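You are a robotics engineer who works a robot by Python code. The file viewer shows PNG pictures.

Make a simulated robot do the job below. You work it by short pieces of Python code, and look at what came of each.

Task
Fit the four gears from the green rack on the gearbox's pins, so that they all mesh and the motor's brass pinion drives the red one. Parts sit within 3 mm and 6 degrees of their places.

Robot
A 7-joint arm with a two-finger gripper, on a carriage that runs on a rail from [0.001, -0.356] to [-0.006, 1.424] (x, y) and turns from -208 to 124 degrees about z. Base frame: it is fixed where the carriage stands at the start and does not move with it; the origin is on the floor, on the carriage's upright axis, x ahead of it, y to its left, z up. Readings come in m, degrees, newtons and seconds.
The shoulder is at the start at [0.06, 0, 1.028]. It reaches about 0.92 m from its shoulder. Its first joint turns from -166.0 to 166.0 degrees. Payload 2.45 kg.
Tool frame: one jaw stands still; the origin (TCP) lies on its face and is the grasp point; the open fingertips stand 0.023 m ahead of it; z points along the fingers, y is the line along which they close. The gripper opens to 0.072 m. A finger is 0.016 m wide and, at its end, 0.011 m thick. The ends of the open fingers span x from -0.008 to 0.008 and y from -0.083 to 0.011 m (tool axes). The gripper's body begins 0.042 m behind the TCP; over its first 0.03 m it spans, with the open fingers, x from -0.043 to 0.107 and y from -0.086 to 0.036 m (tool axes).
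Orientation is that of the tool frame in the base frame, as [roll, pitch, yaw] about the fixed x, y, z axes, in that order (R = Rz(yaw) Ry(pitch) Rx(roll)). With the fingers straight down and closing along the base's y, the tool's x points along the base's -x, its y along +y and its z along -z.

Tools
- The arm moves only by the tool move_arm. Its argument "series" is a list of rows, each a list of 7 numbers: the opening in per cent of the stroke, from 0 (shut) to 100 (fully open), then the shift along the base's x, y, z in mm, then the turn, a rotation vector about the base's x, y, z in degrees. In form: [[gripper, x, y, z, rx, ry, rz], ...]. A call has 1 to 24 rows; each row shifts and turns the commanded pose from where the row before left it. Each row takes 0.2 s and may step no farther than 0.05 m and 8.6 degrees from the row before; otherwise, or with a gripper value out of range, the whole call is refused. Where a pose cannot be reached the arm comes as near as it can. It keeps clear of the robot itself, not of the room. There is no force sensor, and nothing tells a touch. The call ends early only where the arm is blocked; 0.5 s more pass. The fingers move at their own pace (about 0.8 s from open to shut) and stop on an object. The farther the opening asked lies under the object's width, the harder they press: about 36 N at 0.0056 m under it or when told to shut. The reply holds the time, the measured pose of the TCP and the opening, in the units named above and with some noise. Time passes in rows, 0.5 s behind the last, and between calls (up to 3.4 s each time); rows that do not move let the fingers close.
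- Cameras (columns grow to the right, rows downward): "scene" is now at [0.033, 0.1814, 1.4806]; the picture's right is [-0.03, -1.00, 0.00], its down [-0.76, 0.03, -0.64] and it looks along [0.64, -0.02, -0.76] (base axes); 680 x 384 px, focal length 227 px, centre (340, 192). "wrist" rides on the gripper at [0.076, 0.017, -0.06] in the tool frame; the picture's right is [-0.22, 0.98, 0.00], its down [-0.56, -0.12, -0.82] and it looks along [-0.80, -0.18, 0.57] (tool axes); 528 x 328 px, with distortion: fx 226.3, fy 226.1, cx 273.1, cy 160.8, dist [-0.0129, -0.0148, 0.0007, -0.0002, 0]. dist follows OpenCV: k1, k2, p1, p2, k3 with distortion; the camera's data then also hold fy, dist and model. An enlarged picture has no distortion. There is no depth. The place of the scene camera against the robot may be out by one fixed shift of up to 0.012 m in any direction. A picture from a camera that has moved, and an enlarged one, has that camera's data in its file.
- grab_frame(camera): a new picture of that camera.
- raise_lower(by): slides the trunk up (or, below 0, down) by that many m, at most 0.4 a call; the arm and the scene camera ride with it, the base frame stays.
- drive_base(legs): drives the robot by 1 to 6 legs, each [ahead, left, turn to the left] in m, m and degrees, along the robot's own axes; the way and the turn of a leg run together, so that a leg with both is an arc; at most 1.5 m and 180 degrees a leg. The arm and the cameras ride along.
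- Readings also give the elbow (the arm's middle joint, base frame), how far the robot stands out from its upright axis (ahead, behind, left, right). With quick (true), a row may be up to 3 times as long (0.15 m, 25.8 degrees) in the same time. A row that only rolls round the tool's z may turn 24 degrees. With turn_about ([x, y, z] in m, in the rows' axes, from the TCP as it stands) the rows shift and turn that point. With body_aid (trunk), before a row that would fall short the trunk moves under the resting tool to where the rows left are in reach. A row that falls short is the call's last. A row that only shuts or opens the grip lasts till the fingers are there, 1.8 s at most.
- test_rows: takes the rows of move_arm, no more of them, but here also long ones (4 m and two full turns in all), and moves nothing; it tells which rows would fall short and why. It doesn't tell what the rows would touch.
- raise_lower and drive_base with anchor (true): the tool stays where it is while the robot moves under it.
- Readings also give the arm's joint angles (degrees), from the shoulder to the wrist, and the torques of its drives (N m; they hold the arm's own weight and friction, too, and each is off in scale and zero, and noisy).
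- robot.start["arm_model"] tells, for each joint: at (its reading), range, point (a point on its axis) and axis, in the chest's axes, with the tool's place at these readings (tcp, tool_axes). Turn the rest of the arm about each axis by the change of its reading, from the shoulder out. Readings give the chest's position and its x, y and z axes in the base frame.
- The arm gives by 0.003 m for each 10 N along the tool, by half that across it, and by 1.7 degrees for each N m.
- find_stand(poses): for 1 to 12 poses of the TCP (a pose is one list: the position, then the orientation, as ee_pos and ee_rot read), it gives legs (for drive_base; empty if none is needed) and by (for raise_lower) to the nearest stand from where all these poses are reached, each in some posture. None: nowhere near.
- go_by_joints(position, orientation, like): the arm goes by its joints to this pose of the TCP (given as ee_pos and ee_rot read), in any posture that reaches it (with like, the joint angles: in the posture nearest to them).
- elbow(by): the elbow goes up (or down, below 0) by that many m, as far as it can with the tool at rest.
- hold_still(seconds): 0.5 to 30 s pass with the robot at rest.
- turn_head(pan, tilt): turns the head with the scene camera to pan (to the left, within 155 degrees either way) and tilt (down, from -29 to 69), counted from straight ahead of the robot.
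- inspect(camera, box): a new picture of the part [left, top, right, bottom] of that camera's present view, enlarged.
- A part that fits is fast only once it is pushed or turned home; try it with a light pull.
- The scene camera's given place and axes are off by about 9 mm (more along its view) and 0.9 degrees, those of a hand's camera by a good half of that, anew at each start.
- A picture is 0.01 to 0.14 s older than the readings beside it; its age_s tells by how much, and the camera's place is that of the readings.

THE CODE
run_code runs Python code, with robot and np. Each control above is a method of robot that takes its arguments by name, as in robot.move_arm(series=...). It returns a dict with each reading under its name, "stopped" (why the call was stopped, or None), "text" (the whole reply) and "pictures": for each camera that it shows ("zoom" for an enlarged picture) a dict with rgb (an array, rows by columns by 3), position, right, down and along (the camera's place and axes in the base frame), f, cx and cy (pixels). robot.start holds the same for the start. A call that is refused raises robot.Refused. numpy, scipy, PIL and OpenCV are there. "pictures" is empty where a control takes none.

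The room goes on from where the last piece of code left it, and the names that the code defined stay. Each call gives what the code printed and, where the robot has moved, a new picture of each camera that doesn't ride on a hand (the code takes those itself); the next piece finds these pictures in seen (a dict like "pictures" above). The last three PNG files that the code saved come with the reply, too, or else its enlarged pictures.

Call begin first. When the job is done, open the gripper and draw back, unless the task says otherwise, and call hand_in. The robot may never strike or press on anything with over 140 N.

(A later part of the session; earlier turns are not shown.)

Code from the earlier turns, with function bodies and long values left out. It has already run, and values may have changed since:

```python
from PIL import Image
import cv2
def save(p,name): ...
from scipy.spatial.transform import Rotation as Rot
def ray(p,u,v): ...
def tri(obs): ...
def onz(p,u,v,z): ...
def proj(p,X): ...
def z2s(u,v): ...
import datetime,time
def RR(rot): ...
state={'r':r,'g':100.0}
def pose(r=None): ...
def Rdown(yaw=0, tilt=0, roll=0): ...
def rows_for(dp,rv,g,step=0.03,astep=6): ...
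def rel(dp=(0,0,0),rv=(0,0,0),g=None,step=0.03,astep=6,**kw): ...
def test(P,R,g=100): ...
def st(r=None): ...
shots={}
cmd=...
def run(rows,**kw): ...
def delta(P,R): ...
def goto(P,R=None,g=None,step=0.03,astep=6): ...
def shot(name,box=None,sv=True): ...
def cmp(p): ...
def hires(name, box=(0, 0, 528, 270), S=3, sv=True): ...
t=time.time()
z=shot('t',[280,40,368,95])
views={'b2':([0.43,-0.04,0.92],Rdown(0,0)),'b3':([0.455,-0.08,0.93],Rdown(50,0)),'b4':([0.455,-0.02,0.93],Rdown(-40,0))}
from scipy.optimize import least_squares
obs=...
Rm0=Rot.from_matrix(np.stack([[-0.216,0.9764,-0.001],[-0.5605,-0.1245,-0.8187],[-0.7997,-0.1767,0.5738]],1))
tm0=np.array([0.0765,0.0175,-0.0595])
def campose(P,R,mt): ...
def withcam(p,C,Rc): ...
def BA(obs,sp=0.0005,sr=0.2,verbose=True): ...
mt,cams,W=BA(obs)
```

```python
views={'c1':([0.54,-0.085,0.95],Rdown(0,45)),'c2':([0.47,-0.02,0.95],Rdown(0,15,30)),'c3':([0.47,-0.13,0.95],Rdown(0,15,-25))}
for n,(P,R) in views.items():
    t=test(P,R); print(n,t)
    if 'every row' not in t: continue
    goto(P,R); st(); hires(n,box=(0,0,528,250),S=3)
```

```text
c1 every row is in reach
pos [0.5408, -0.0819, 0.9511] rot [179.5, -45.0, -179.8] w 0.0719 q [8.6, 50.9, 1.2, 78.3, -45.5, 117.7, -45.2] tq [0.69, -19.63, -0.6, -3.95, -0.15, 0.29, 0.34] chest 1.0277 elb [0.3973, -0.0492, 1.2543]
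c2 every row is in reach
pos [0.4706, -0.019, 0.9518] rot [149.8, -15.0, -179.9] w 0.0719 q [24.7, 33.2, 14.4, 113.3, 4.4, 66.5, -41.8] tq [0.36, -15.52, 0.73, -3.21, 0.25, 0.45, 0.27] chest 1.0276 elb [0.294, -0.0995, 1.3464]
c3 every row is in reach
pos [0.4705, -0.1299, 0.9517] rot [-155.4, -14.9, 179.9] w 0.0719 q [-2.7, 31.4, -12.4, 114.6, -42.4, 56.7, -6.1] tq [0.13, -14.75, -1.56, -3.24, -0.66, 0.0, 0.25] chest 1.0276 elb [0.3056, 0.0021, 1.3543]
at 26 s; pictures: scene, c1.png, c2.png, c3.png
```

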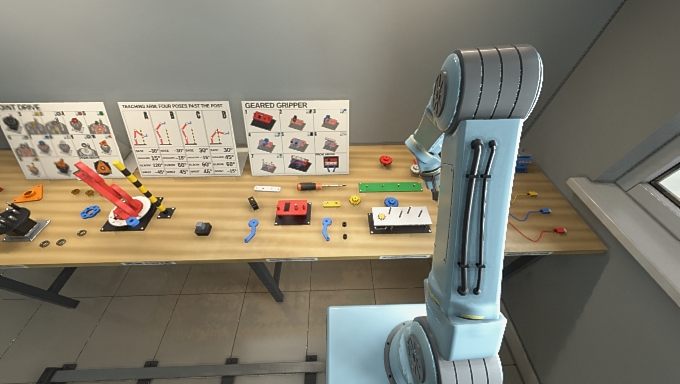

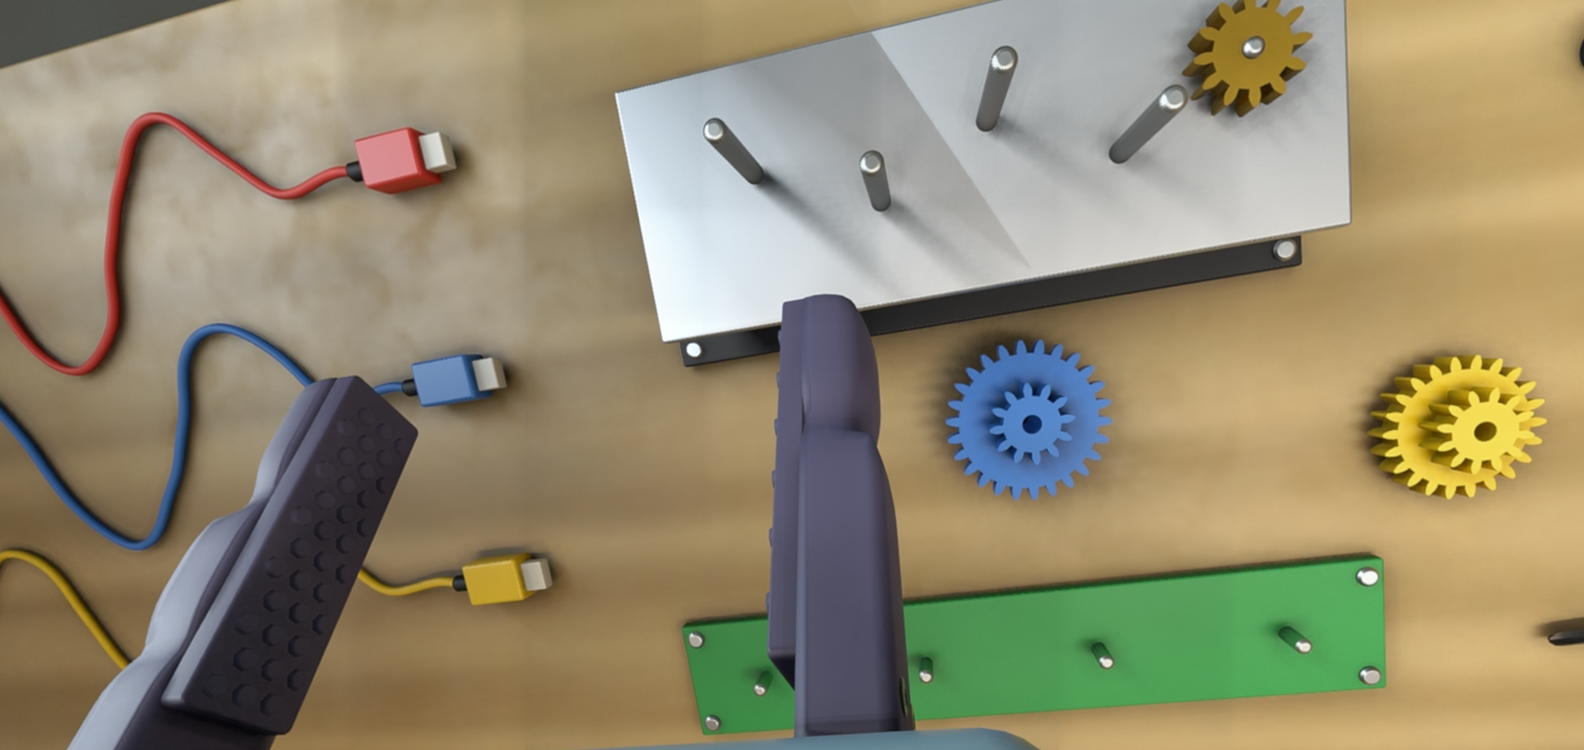

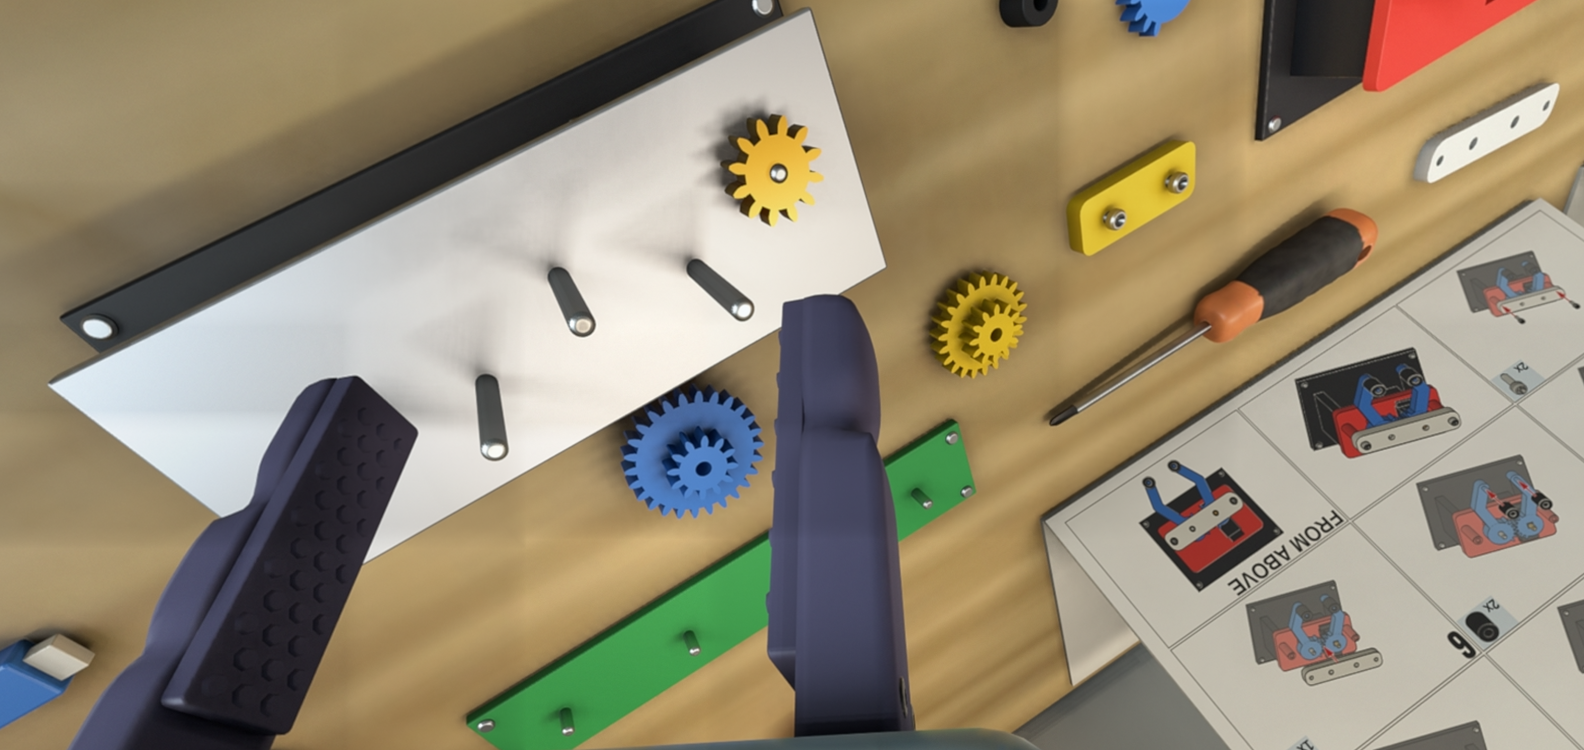

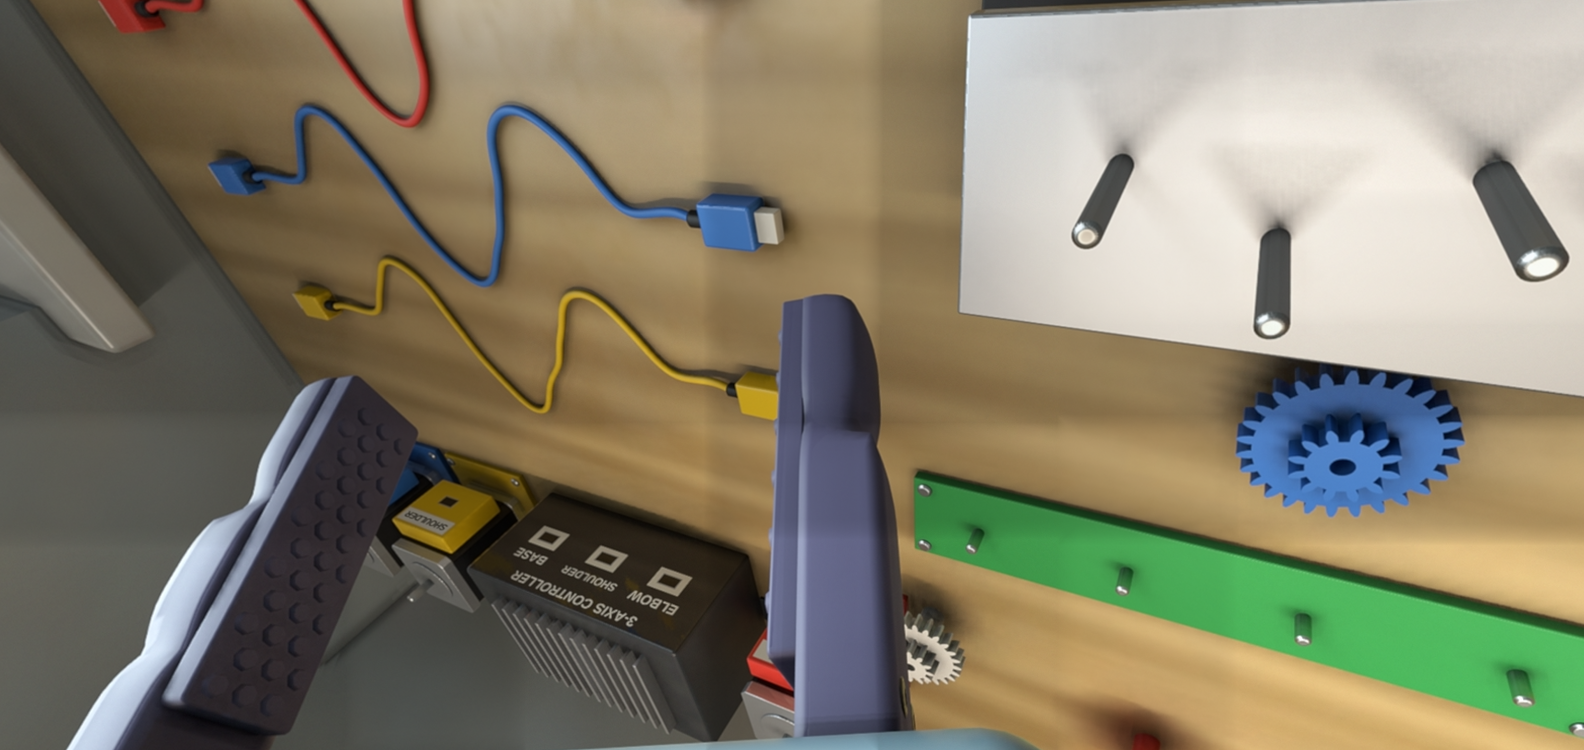

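```python
obs['c1']=dict(p1=(1175,97),p2=(1005,59),p3=(872,162),p4=(714,129),m=(1255,47),NR=(615,94),FR=(664,342),FL=(1351,222),kNL=(1368,577),kFL=(1371,676),kNR=(695,639),kFR=(712,723),r1=(1304,647),r2=(1107,662),r3=(926,677),r4=(760,690),blue=(1032,424),yellow=(1485,432))
obs['c2']=dict(p1=(743,311),p2=(583,326),p3=(494,451),m=(779,174),NR=(49,385),NL=(811,11),FL=(886,266),sNR=(96,328),kNL=(953,439),kFL=(967,492),kNR=(486,726),r1=(928,504),r3=(694,651),r4=(568,732),blue=(703,469),yellow=(996,334))
obs['c3']=dict(p2=(1543,266),p3=(1272,327),p4=(1086,237),NR=(969,16),FR=(959,312),kNR=(923,490),kFR=(923,545),r4=(971,549),r3=(1123,592),r2=(1303,640),r1=(1523,702),blue=(1342,466))
mt,cams,W=BA(obs)
print()
for a,b in [('m','p1'),('p1','p2'),('p2','p3'),('p3','p4')]: print(a,b,np.linalg.norm((W[a]-W[b])[:2])*1000)
views={'d1':([0.72,-0.13,0.95],Rdown(0,20)),'d2':([0.72,-0.10,0.94],Rdown(-45,10))}
for n,(P,R) in views.items():
    t=test(P,R); print(n,t)
    if 'every row' not in t: continue
    goto(P,R); st(); hires(n,box=(0,0,528,250),S=3)
```

```text
mount mm [-4.1868  2.2862  2.5837] +- [0.7066 0.5476 0.6664] deg [ 0.0007  0.3465 -0.1085] +- [0.1587 0.1716 0.1722]
b1 [-1.21 -0.46 -0.02] [ 0.    0.16 -0.03] rms 0.51 {}
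b2 [ 0.3  -0.33  0.11] [-0.35 -0.08  0.07] rms 0.62 {}
b3 [-0.06  0.08 -0.89] [-0.08 -0.01  0.09] rms 0.78 {}
b4 [-0.02  0.15  0.42] [-0.07 -0.05 -0.25] rms 0.61 {}
c1 [ 0.16  1.04 -0.22] [ 0.3   0.01 -0.14] rms 0.55 {}
c2 [-0.01 -0.13  0.29] [-0.12 -0.    0.1 ] rms 0.68 {}
c3 [ 0.45 -0.08  0.13] [ 0.24 -0.08 -0.04] rms 0.8 {}
FL [511.9  55.1 828.6]; FR [ 512.8 -143.7  827.9]; NL [437.8  55.3 828.4]; NR [ 438.  -144.1  828.5]; blue [557.8 -30.2 807.2]; kFL [668.4  81.9 785.1]; kFR [ 669.1 -170.2  784.8]; kNL [630.9  82.  785. ]; kNR [ 630.8 -170.3  785.1]; m [467.   27.5 841. ]; p1 [483.   -2.5 870.5]; p2 [467.8 -37.2 870.4]; p3 [483.4 -69.5 870.6]; p4 [ 469.  -105.5  870.6]; r1 [649.9  55.  795.9]; r2 [649.3 -11.2 796.4]; r3 [650.1 -76.9 795.8]; r4 [ 650.1 -143.   796.1]; red [784.2 -42.  824.6]; sNR [ 436.  -149.2  784.8]; yellow [580.8 109.1 797.9]; 
m p1 33.978489720261386
p1 p2 37.896203465298804
p2 p3 35.865747622192444
p3 p4 38.83994723917021
d1 would fall short: row 6 (row 6: the arm is stretched; short by 0.006 m and 1.0 degrees; the last pose is in reach with the trunk moved by 0.05 m; with body_aid the robot looks for a place from which the rows are in reach)
d2 every row is in reach
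pos [0.7195, -0.0992, 0.9417] rot [-179.8, -9.9, 134.9] w 0.0719 q [7.6, 61.3, -6.6, 47.9, -17.4, 95.3, 2.3] tq [0.67, -22.67, -0.82, -4.81, 0.06, -0.03, 0.24] chest 1.0277 elb [0.4294, -0.0526, 1.1913]
at 28 s; pictures: scene, d2.png
```

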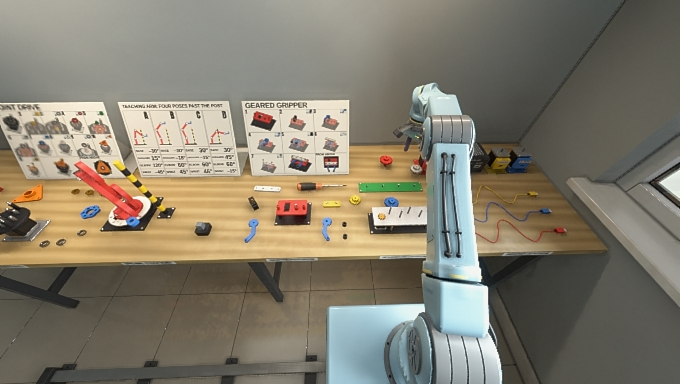

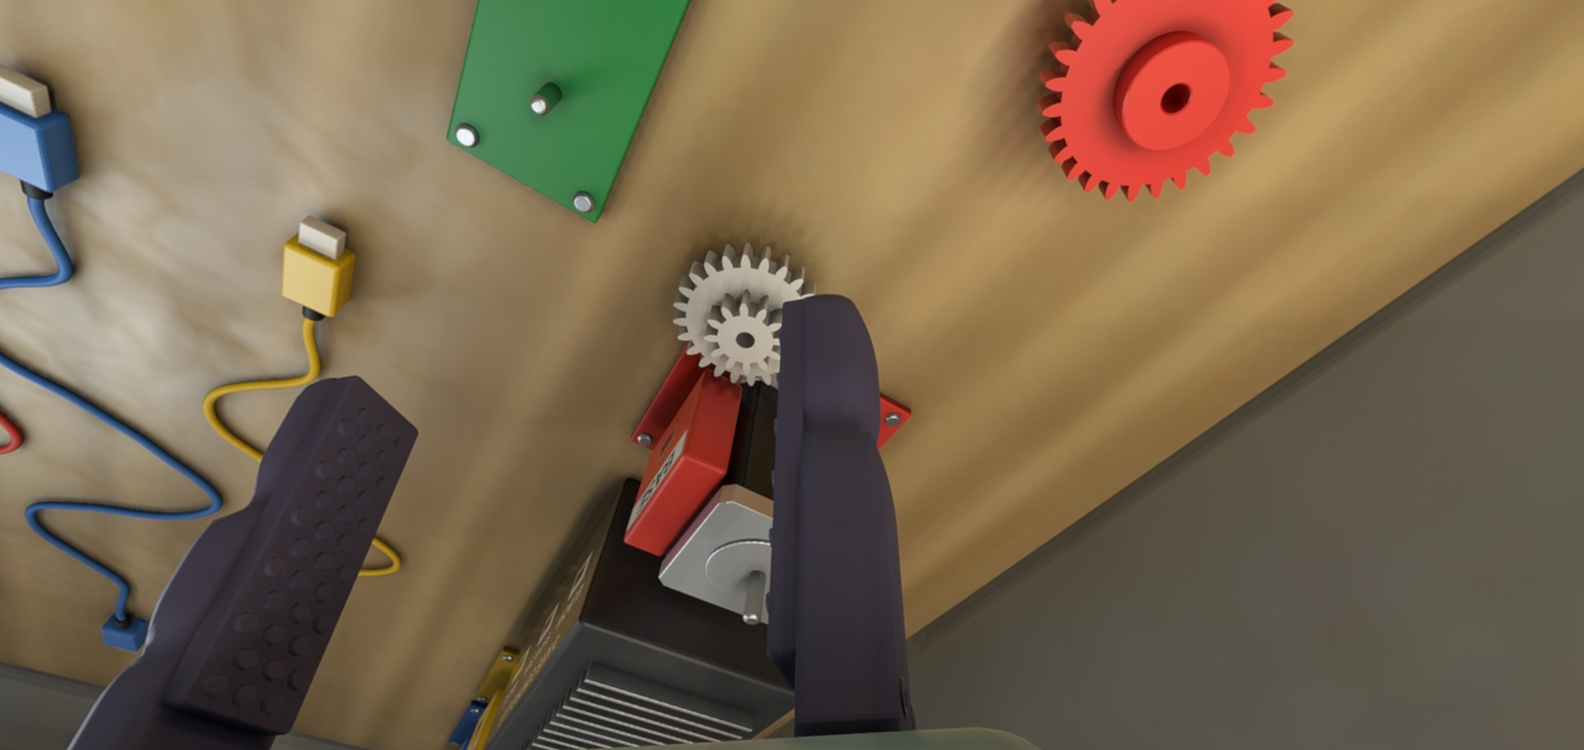

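```python
views={'d1':([0.705,-0.125,0.93],Rdown(0,10)),'d3':([0.68,-0.135,0.89],Rdown(10,0))}
for n,(P,R) in views.items():
    t=test(P,R); print(n,t)
    if 'every row' not in t: continue
    goto(P,R); st(); hires(n,box=(0,0,528,250),S=3)
```

```text
d1 every row is in reach
pos [0.7048, -0.125, 0.9311] rot [179.9, -10.1, 179.9] w 0.0719 q [10.2, 60.8, -0.5, 50.8, -29.3, 93.7, -38.1] tq [0.32, -23.1, -0.78, -5.05, -0.23, -0.15, 0.25] chest 1.0276 elb [0.4285, -0.0675, 1.192]
d3 every row is in reach
pos [0.681, -0.1336, 0.8901] rot [180.0, 0.1, -169.9] w 0.0719 q [14.5, 54.2, 4.5, 72.5, -21.5, 62.6, -36.1] tq [0.69, -21.0, -0.14, -4.85, -0.28, -0.26, 0.1] chest 1.0276 elb [0.4024, -0.0874, 1.2375]
at 31 s; pictures: scene, d1.png, d3.png
```

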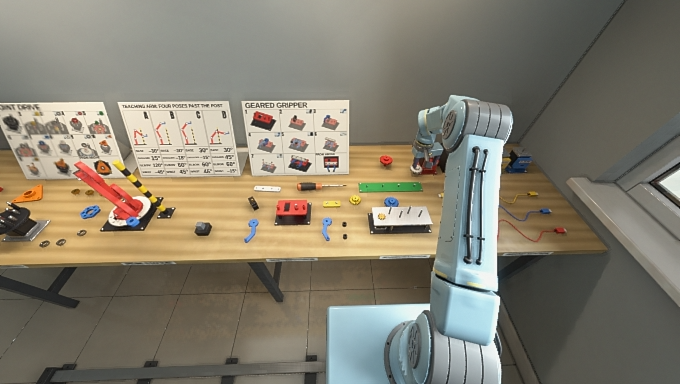

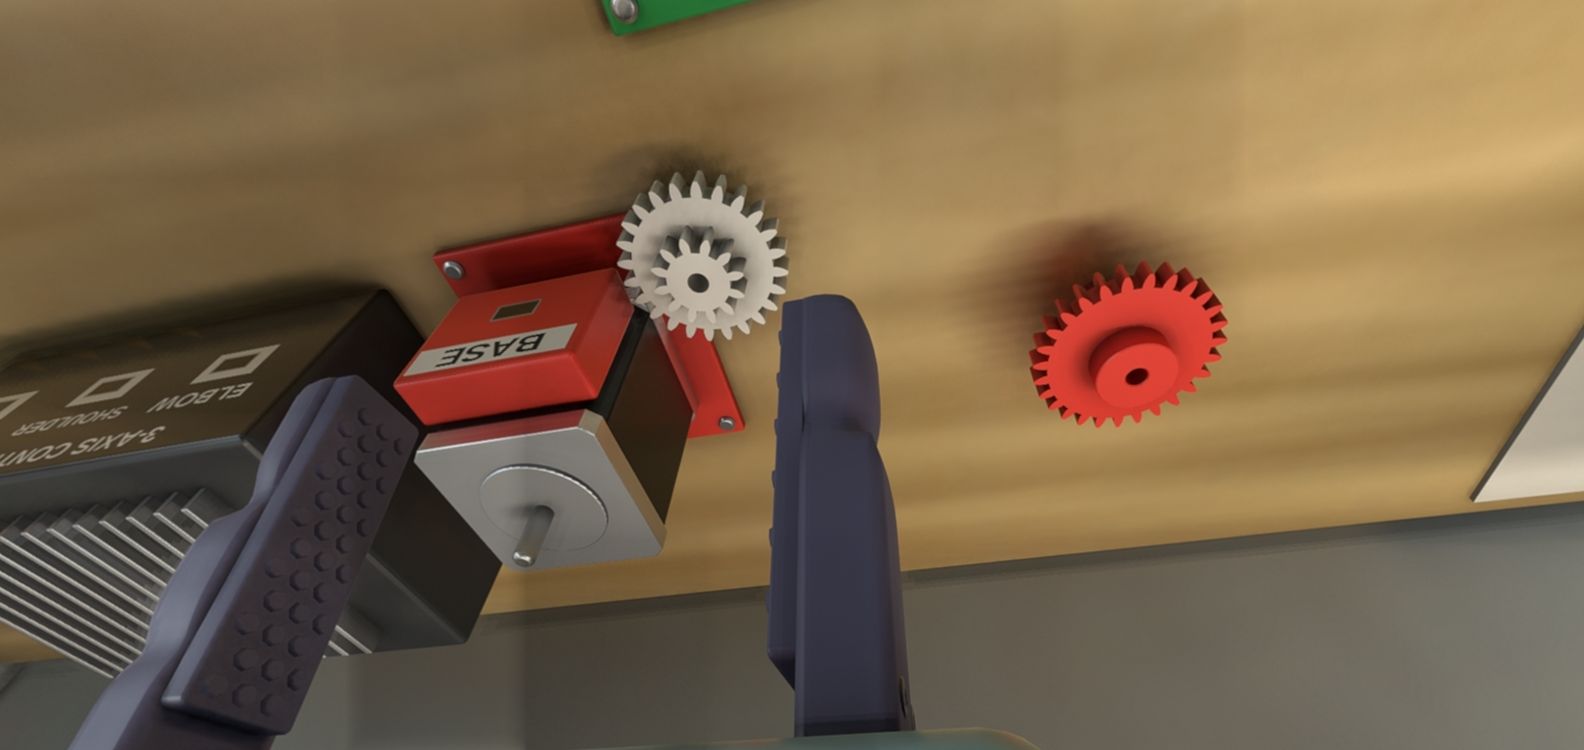

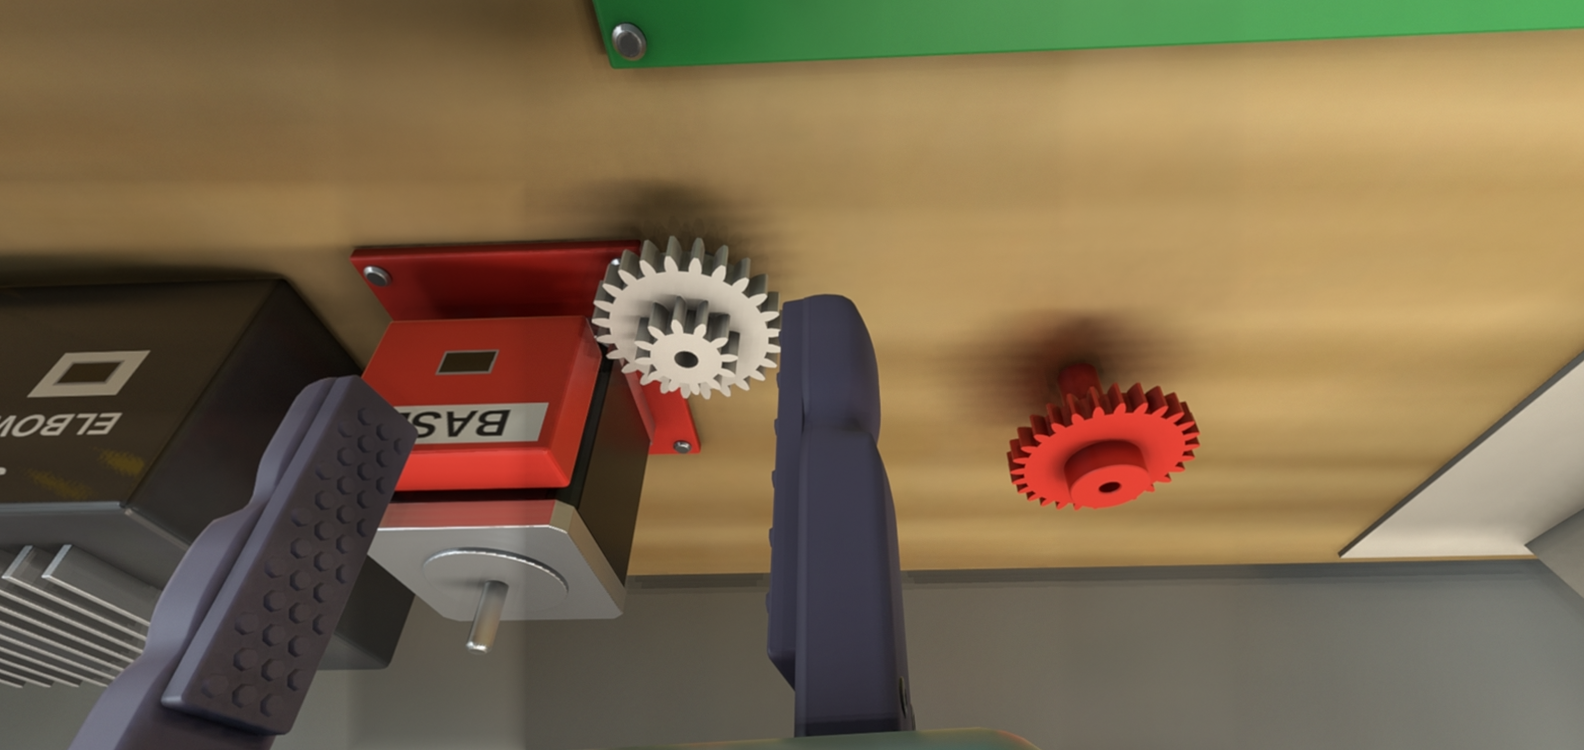

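```python
obs['d2']=dict(white=(745,340),red=(1176,98),kNR=(466,135),kFR=(583,203),r4=(539,105),bS1=(644,440),bS2=(893,419),bSh=(751,619))
obs['d1']=dict(white=(698,283),red=(1137,376),kFR=(624,9),bS1=(453,270),bS2=(727,424),bSh=(522,560),bc1=(394,386),bc2=(598,399),bt1=(416,452),bt2=(581,427),bt3=(659,555))
obs['d3']=dict(white=(686,359),red=(1110,487),kFR=(628,43),bS1=(376,277),bS2=(683,447),bSh=(478,650),bc2=(570,486),bt2=(550,527),bt3=(617,618))
obs['b4']['white']=(1036,591)
mt,cams,W=BA(obs)
def rectify(p,c,z,half=0.035,ppm=8000):
    n=int(2*half*ppm); g=(np.arange(n)-n/2+0.5)/ppm
    # up in the picture = +x, left = +y
    Xg,Yg=np.meshgrid(-g,-g,indexing='ij')
    uv=proj(p,np.stack([c[0]+Xg.ravel(),c[1]+Yg.ravel(),np.full(n*n,z)],1)).astype(np.float32)
    return cv2.remap(p['rgb'],uv[:,0].reshape(n,n),uv[:,1].reshape(n,n),cv2.INTER_CUBIC)
ims=[rectify(cams[v],W[k],W[k][2],ppm=6000) for v,k in [('c1','yellow'),('c1','blue'),('d1','white'),('d1','red'),('c2','m'),('c2','yellow')]]
Image.fromarray(np.vstack([np.hstack(ims[:3]),np.hstack(ims[3:])])).save('rect.png')
```

```text
mount mm [-3.7814  2.3043  3.0288] +- [0.4953 0.4613 0.6059] deg [-0.2145  0.2928 -0.1056] +- [0.123  0.1329 0.1322]
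b1 [-1.15 -0.52  0.07] [ 0.02  0.12 -0.05] rms 0.52 {}
b2 [ 0.36 -0.33  0.03] [-0.35 -0.13  0.06] rms 0.61 {}
b3 [-0.21  0.1  -0.83] [-0.24 -0.08  0.1 ] rms 0.8 {}
b4 [0.03 0.11 0.39] [-0.   -0.21 -0.27] rms 0.86 {'white': array([-0.8,  2.6])}
c1 [0.24 0.98 0.01] [ 0.3  -0.01 -0.19] rms 0.58 {}
c2 [ 0.03 -0.2   0.34] [-0.1  -0.08  0.17] rms 0.66 {}
c3 [ 0.37 -0.07  0.23] [ 0.23 -0.12 -0.14] rms 0.8 {}
d2 [-0.2  -0.    0.33] [-0.18  0.12  0.02] rms 0.45 {}
d1 [ 0.1  -0.27 -0.55] [ 0.09  0.18 -0.07] rms 0.62 {}
d3 [ 0.07  0.43 -0.2 ] [ 0.02 -0.02  0.12] rms 0.47 {}
FL [512.3  54.8 828.6]; FR [ 513.  -144.   828.1]; NL [438.2  55.1 828. ]; NR [ 438.1 -144.4  828.4]; bS1 [ 728.3 -260.6  784.5]; bS2 [ 812.9 -188.   783.7]; bSh [ 775.  -224.4  879.9]; bc2 [ 747.4 -197.2  846.8]; blue [558.1 -30.6 807.5]; bt2 [ 747.3 -199.3  859. ]; bt3 [ 804.1 -198.8  858.6]; kFL [668.9  81.4 785.8]; kFR [ 669.5 -170.8  785.7]; kNL [631.4  81.5 785.5]; kNR [ 631.3 -170.8  785.7]; m [467.3  27.2 840.7]; p1 [483.2  -2.7 870.3]; p2 [467.9 -37.4 870.3]; p3 [483.5 -69.7 870.6]; p4 [ 469.  -105.8  870.6]; r1 [650.3  54.5 796.5]; r2 [649.7 -11.6 797.1]; r3 [650.4 -77.4 796.6]; r4 [ 650.3 -143.5  797. ]; red [784.  -42.4 826.2]; sNR [ 436.3 -149.5  784.7]; white [ 733.8 -167.7  815.7]; yellow [581.3 108.7 798.1];
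at 31 s; pictures: rect.png
```

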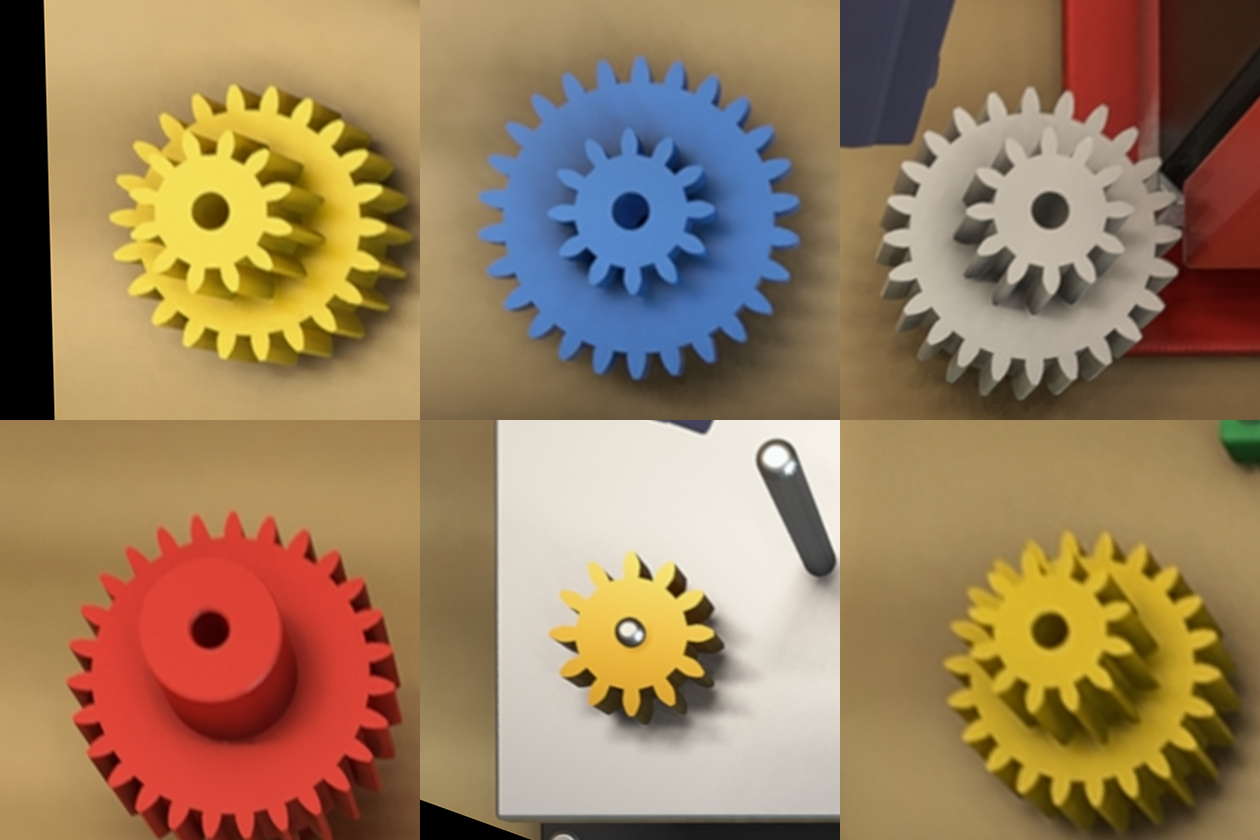

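```python
from scipy.optimize import minimize
from scipy.ndimage import map_coordinates
def tooth_prof(N):
    rp=N*1.0
    return np.array([(rp-2.4,1.15),(rp-1.2,1.25),(rp,1.15),(rp+1,0.8),(rp+1.8,0.35),(rp+2,0)])
def outline(N,ph=0.,dens=2):
    pr=tooth_prof(N); t=np.linspace(0,len(pr)-1,dens*(len(pr)-1)+1)
    r=np.interp(t,range(len(pr)),pr[:,0]); w=np.interp(t,range(len(pr)),pr[:,1])
    one=np.concatenate([np.stack([r,-w],1),np.stack([r,w],1)[-2::-1]])
    a0=np.arctan2(w[0],r[0]); rr=np.hypot(r[0],w[0]); aa=np.linspace(a0,2*np.pi/N-a0,5)[1:-1]
    one=np.concatenate([one,rr*np.stack([np.cos(aa),np.sin(aa)],1)])
    out=[]
    for k in range(N):
        a=np.radians(ph)+2*np.pi*k/N; out.append(one@np.array([[np.cos(a),np.sin(a)],[-np.sin(a),np.cos(a)]]))
    return np.concatenate(out)/1000
def circ(r,n=60):
    a=np.linspace(0,2*np.pi,n,endpoint=False); return r*np.stack([np.cos(a),np.sin(a)],1)
def lift(o,c,z): return np.c_[o+np.array(c[:2]),np.full(len(o),z)]
def grads(p,sig):
    key=('g',sig)
    if key not in p:
        im=cv2.GaussianBlur(np.sqrt(p['rgb'].astype(np.float32)),(0,0),sig)
        p[key]=(cv2.Sobel(im,cv2.CV_32F,1,0)/8,cv2.Sobel(im,cv2.CV_32F,0,1)/8)
    return p[key]
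def escore(p,X,sig,mask=None):
    uv=proj(p,X); t=np.roll(uv,-1,0)-np.roll(uv,1,0); n=np.stack([t[:,1],-t[:,0]],1); n/=np.linalg.norm(n,axis=1)[:,None]+1e-9
    gx,gy=grads(p,sig); co=[uv[:,1],uv[:,0]]
    g=np.stack([map_coordinates(gx[...,c],co,order=1)*n[:,0]+map_coordinates(gy[...,c],co,order=1)*n[:,1] for c in range(3)],1)
    s=np.sqrt(np.linalg.norm(g,axis=1))
    if mask is not None: s=s*mask
    return s.mean()
def overlay(p,curves,name=None,k=3,pad=25,pts=None):
    uvs=[proj(p,c) for c in curves]; al=np.concatenate(uvs); H,Wd=p['rgb'].shape[:2]
    l,t=np.maximum(al.min(0)-pad,0).astype(int); r_,b=np.minimum(al.max(0)+pad,[Wd,H]).astype(int)
    im=cv2.resize(p['rgb'][t:b,l:r_],None,fx=k,fy=k,interpolation=cv2.INTER_CUBIC)
    cols=[(255,0,255),(0,255,0),(0,255,255),(255,128,0)]
    for i,uv in enumerate(uvs):
        q=((uv-[l,t]+0.5)*k-0.5)*16
        cv2.polylines(im,[q.round().astype(np.int32)],True,cols[i%4],1,cv2.LINE_AA,4)
    if name: Image.fromarray(im).save(name)
    return im
def tile(ims,name,nc=3):
    h=max(i.shape[0] for i in ims); w=max(i.shape[1] for i in ims); nr=-(-len(ims)//nc)
    o=np.zeros((h*nr,w*min(nc,len(ims)),3),np.uint8)
    for j,i in enumerate(ims): o[j//nc*h:j//nc*h+i.shape[0],j%nc*w:j%nc*w+i.shape[1]]=i
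    Image.fromarray(o).save(name)
def fit_face(ps,N,c,z,free_xy=True,zr=0.0015):
    best=max(((sum(escore(p,lift(outline(N,ph),c,zz),1.5) for p in ps),ph,zz) for ph in np.arange(0,360/N,360/N/16) for zz in np.arange(z-zr,z+zr+1e-6,0.0005)))
    x=np.array([0,0,0,0.])
    f=lambda x,s:-sum(escore(p,lift(outline(N,best[1]+x[3]*2),np.array(c[:2])+x[:2]/1000*free_xy,best[2]+x[2]/1000*(zr>0)),s) for p in ps)
    for s in (1.5,0.8): x=minimize(f,x,args=(s,),method='Nelder-Mead',options=dict(initial_simplex=np.vstack([x,x+0.25*np.eye(4)]),xatol=0.01,fatol=1e-4)).x
    return np.r_[np.array(c[:2])+x[:2]/1000*free_xy,best[2]+x[2]/1000*(zr>0)],(best[1]+x[3]*2)%(360/N)
NT=dict(yellow=22,blue=26,white=24,red=27); G={}; ims=[]
for k,vs in dict(yellow=['c1','c2','b1','b2'],blue=['c1','c2','b1','b4','c3'],white=['d1','d3','d2'],red=['d1','d2','d3']).items():
    ps=[cams[v] for v in vs]
    cb,phb=fit_face(ps,NT[k],W[k],W[k][2]-0.010); G[k]=dict(cb=cb,phb=phb); cur=[lift(outline(NT[k],phb),cb,cb[2])]
    if k!='red':
        cs,phs=fit_face(ps,12,W[k],W[k][2]); G[k].update(cs=cs,phs=phs); cur.append(lift(outline(12,phs),cs,cs[2]))
    else: cur.append(lift(circ(0.012),W[k],W[k][2]))
    cur.append(lift(circ(0.0033),W[k],W[k][2]))
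    print(k,G[k]); ims.append(overlay(ps[0],cur,k=2))
cm,phm=fit_face([cams[v] for v in ['b1','b2','b3','c1','c2']],12,W['m'],0.838,zr=0.002); print('motor',cm,phm)
ims.append(overlay(cams['b2'],[lift(outline(12,phm),cm,cm[2]),lift(outline(12,phm),cm,cm[2]-0.008)],k=2))
ims.append(overlay(cams['b1'],[lift(circ(0.003),W['p1'],0.8283),lift(circ(0.003),W['p1'],0.869),lift(circ(0.0018),W['p1'],0.8704)],k=3))
tile(ims,'ov.png')
print('table back edge',onz(cams['d1'],900,572,0.78),onz(cams['d1'],1500,510,0.78),'board',onz(cams['d1'],1474,500,0.78))
```

```text
yellow {'cb': array([0.5809, 0.1083, 0.7895]), 'phb': np.float64(5.959695385221531), 'cs': array([0.5809, 0.1083, 0.7985]), 'phs': np.float64(16.83064556704695)}
blue {'cb': array([ 0.558 , -0.0306,  0.7985]), 'phb': np.float64(13.059896807156287), 'cs': array([ 0.558 , -0.0306,  0.8075]), 'phs': np.float64(1.4231687824171677)}
white {'cb': array([ 0.7333, -0.1675,  0.8073]), 'phb': np.float64(0.8742280785271516), 'cs': array([ 0.7334, -0.1675,  0.8162]), 'phs': np.float64(0.920733203328866)}
red {'cb': array([ 0.784 , -0.0426,  0.8164]), 'phb': np.float64(12.46523009261884)}
motor [0.4672 0.0272 0.8396] 0.04168753349754149
table back edge [ 0.9297 -0.1308  0.78  ] [0.9289 0.1417 0.78  ] board [0.9198 0.1278 0.78  ]
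at 31 s; pictures: ov.png
```

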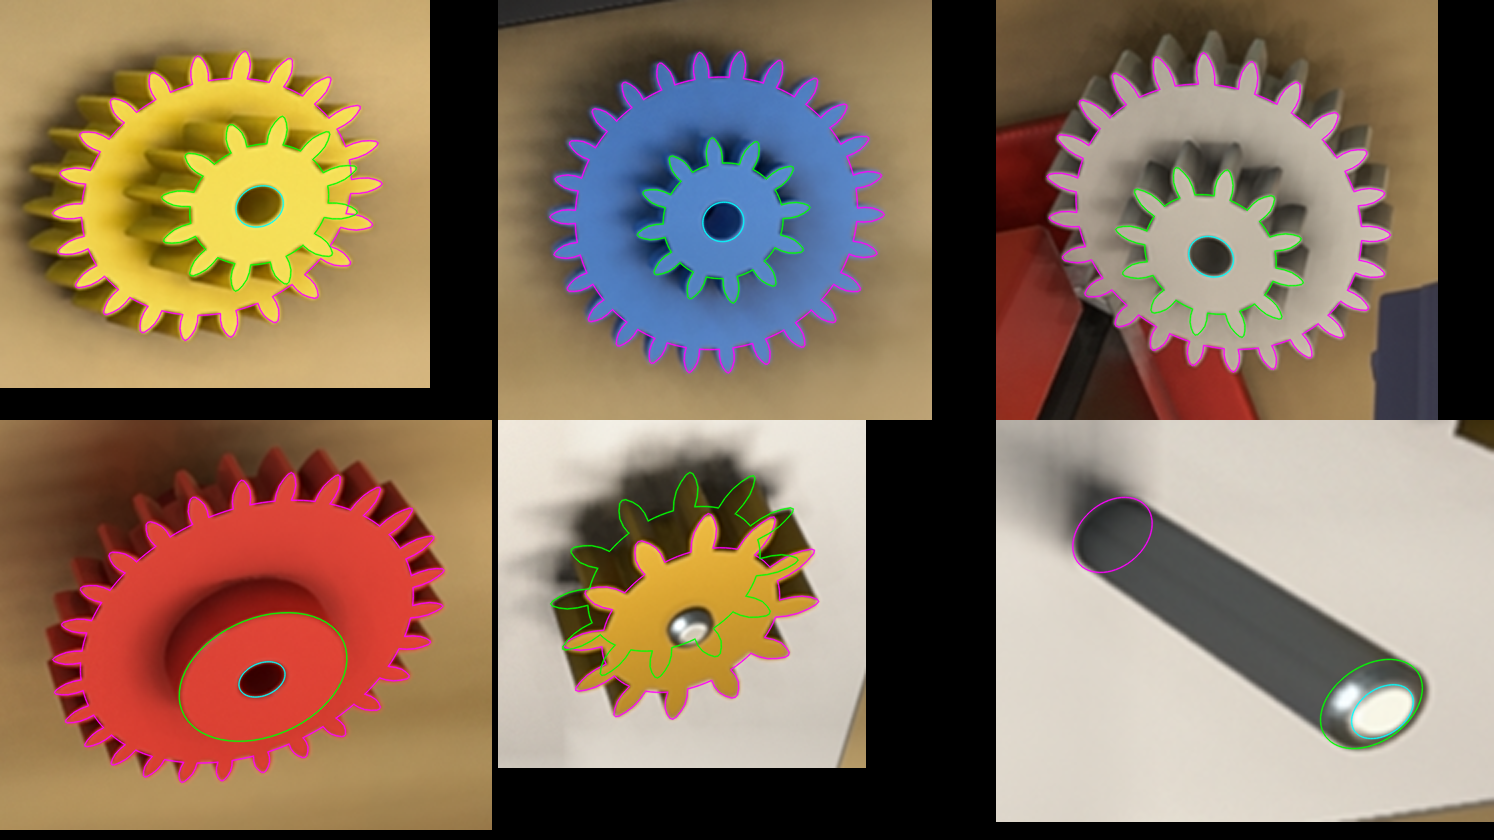

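```python
goto([0.62,-0.05,0.95],Rdown(0,0))
goto([0.575,0.10,0.90],Rdown(0,0)); st()
def toolcam(p): return withcam(p,*campose(np.zeros(3),Rot.identity(),mt))
def basecam(p): return withcam(p,*campose(*p['cmd'],mt))
def fbox(y0,y1,z0=0.023,z1=0.0):
    return [np.array([[-0.008,y0,z0],[0.008,y0,z0],[0.008,y1,z0],[-0.008,y1,z0]]),np.array([[-0.008,y0,z0],[0.008,y0,z0],[0.008,y0,z1],[-0.008,y0,z1]])]
ims=[]
for g in (100,45,0):
    r=rel(g=g); r=rel(g=g); w=r['grip_width']; print(g,w)
    p=hires(f'g{g}',box=(40,60,340,260),S=3,sv=False)
    ims.append(overlay(toolcam(p),fbox(0,0.011)+fbox(-w,-w-0.011),k=2,pad=60))
tile(ims[:1],'ov0.png');tile(ims[1:],'ov.png')
r=rel(g=60);print(r['grip_width'])
```

```text
pos [0.5747, 0.1015, 0.9005] rot [-179.9, -0.1, -180.0] w 0.0719 q [-10.0, 40.5, 1.6, 100.9, -13.5, 44.9, 1.0] tq [0.39, -17.68, 0.15, -3.93, -0.03, -0.06, 0.12] chest 1.0276 elb [0.3482, 0.0505, 1.3122]
100 0.0719
45 0.032
0 0.0001
0.043
at 38 s; pictures: scene, ov0.png, ov.png
```

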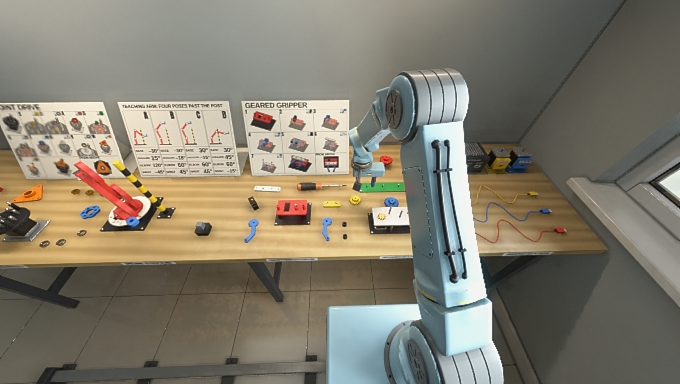

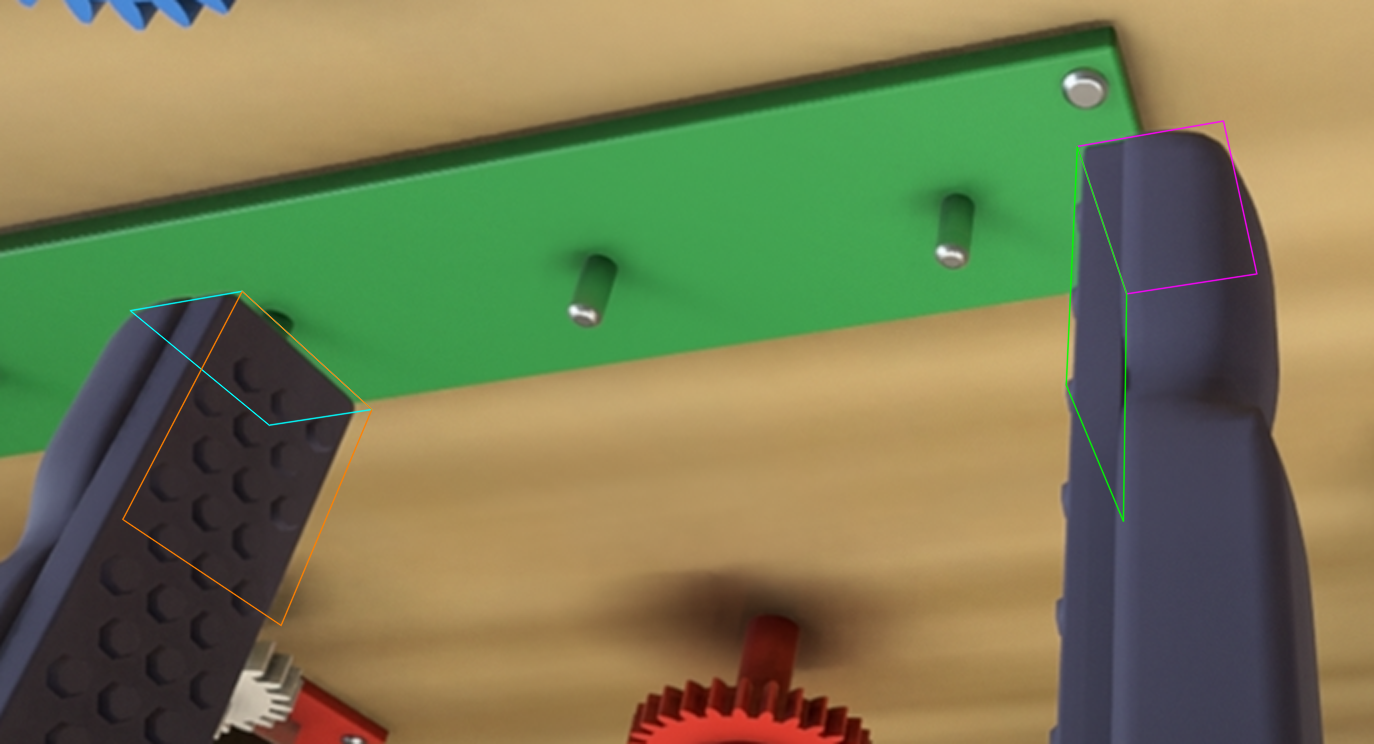

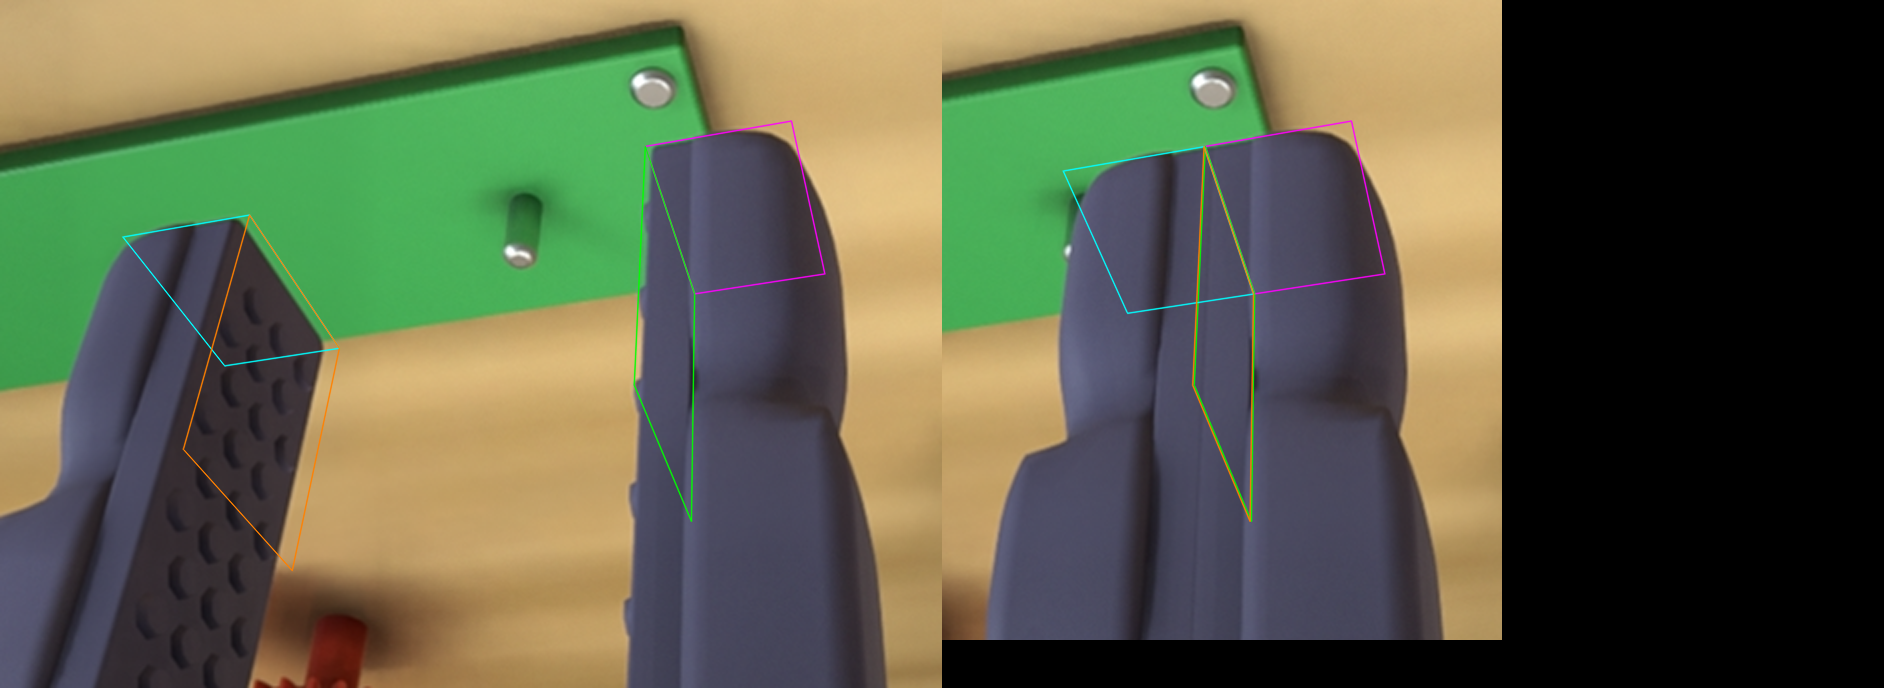

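```python
for k in G:
    G[k]['N']=NT[k]
    if k!='red':
        # common zero of both tooth rings
        best=min((abs((G[k]['phs']+30*j-G[k]['phb']+180/NT[k])%(360/NT[k])-180/NT[k]),G[k]['phs']+30*j) for j in range(12)); print(k,best); G[k]['ph']=best[1]
G['red']['ph']=G['red']['phb']
HUB=dict(yellow=0.011,blue=0.020,white=0.029,red=0.038)   # foot below the big wheel's top face
def gear_curves(k,c,ph,tilt=(0,0),full=False):
    # c: centre of big wheel's top face
    N=NT[k]; h=0.010 if k=='red' else 0.009
    cs=[lift(outline(N,ph),(0,0),0),lift(circ(0.012,100) if k=='red' else outline(12,ph),(0,0),h),lift(circ(0.0033,40),(0,0),h)]
    if full: cs+=[lift(outline(N,ph),(0,0),-0.008),lift(circ(0.006),(0,0),-HUB[k])]
    Rt=Rot.from_rotvec(np.radians([tilt[0],tilt[1],0]))
    return [Rt.apply(x)+c for x in cs]
def fit_gear(ps,k,c,ph,tilt=False,search=0.002,phr=0,fixz=False,t0=(0,0)):
    c=np.array(c,float)
    def f(x,s):
        cs=gear_curves(k,c+x[:3]/1000*[1,1,not fixz],ph+x[3]*2,np.array(t0)+(x[4:6]*2 if tilt else 0))
        return -sum(escore(p,cc,s)*w for p in ps for cc,w in zip(cs,(1,0.6,0.25)))
    n=6 if tilt else 4
    gs=np.arange(-search,search+1e-9,0.001)*1000
    cand=[np.r_[a,b,0,d/2,np.zeros(n-4)] for a in gs for b in gs for d in np.arange(-phr,phr+1e-9,2.0)]
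    cand.sort(key=lambda x:f(x,3)); out=[]
    for x in cand[:3]:
        for s in (2.5,1.0):
            o=minimize(f,x,args=(s,),method='Nelder-Mead',options=dict(initial_simplex=np.vstack([x,x+0.3*np.eye(n)]),xatol=0.01,fatol=1e-4)); x=o.x
        out.append((o.fun,x))
    fv,x=min(out,key=lambda t:t[0])
    return c+x[:3]/1000*[1,1,not fixz],ph+x[3]*2,np.array(t0)+(x[4:6]*2 if tilt else 0),-fv
def tcp_for(c,yaw,half,ztip):
    R=Rdown(yaw); P=np.array([c[0],c[1],ztip+0.023])+R.apply([0,half,0]); return P,R
def intool(X): return cmd['R'].inv().apply(np.array(X)-cmd['p'])*1000
def box_around(X,m=12):
    p=dict(basecam(dict(cmd=(cmd['p'],cmd['R']))),f=226.3,cx=273.1,cy=160.8); uv=proj(p,X)
    l,t=np.maximum(uv.min(0)-m,0); r_,b=np.minimum(uv.max(0)+m,[528,328]); return (int(l),int(t),int(r_),int(b))
def look_gear(name,k,c,ph,S=4,**kw):
    p=basecam(hires(name,box=box_around(np.concatenate(gear_curves(k,c,ph,full=True))),S=S,sv=False))
    c2,ph2,tl,sc=fit_gear([p],k,c,ph,**kw)
    print(k,'c',(c2*1000).round(2),'ph',round(ph2,2),'tilt',tl.round(2),'score',round(sc,3),'in tool',intool(c2).round(2))
    overlay(p,gear_curves(k,c2,ph2,tl),name+'.png',k=2,pad=200)
    return c2,ph2,tl,p
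k='yellow'; yaw=(G[k]['ph']+15)%30; print(yaw)
goto(*tcp_for(G[k]['cb'],yaw,0.0155,0.806),g=56); st()
c,ph,tl,p=look_gear('y1',k,G[k]['cb'],G[k]['ph'])
```

```text
yellow (np.float64(0.03814072726546591), np.float64(136.83064556704696))
blue (np.float64(0.09826648627756995), np.float64(151.42316878241718))
white (np.float64(0.04650512480171187), np.float64(30.920733203328865))
1.8306455670469575
pos [0.5787, 0.1256, 0.829] rot [-180.0, -0.1, -178.4] w 0.0404 q [-12.4, 48.9, 1.7, 99.3, -11.9, 37.1, 4.4] tq [0.61, -19.4, -0.33, -3.11, -0.08, -0.24, 0.2] chest 1.0276 elb [0.3826, 0.0701, 1.2656]
yellow c [582.38 107.4  789.63] ph 136.61 tilt [0 0] score 1.601 in tool [ -1.42 -16.44  39.37]
at 39 s; pictures: scene, y1.png
```

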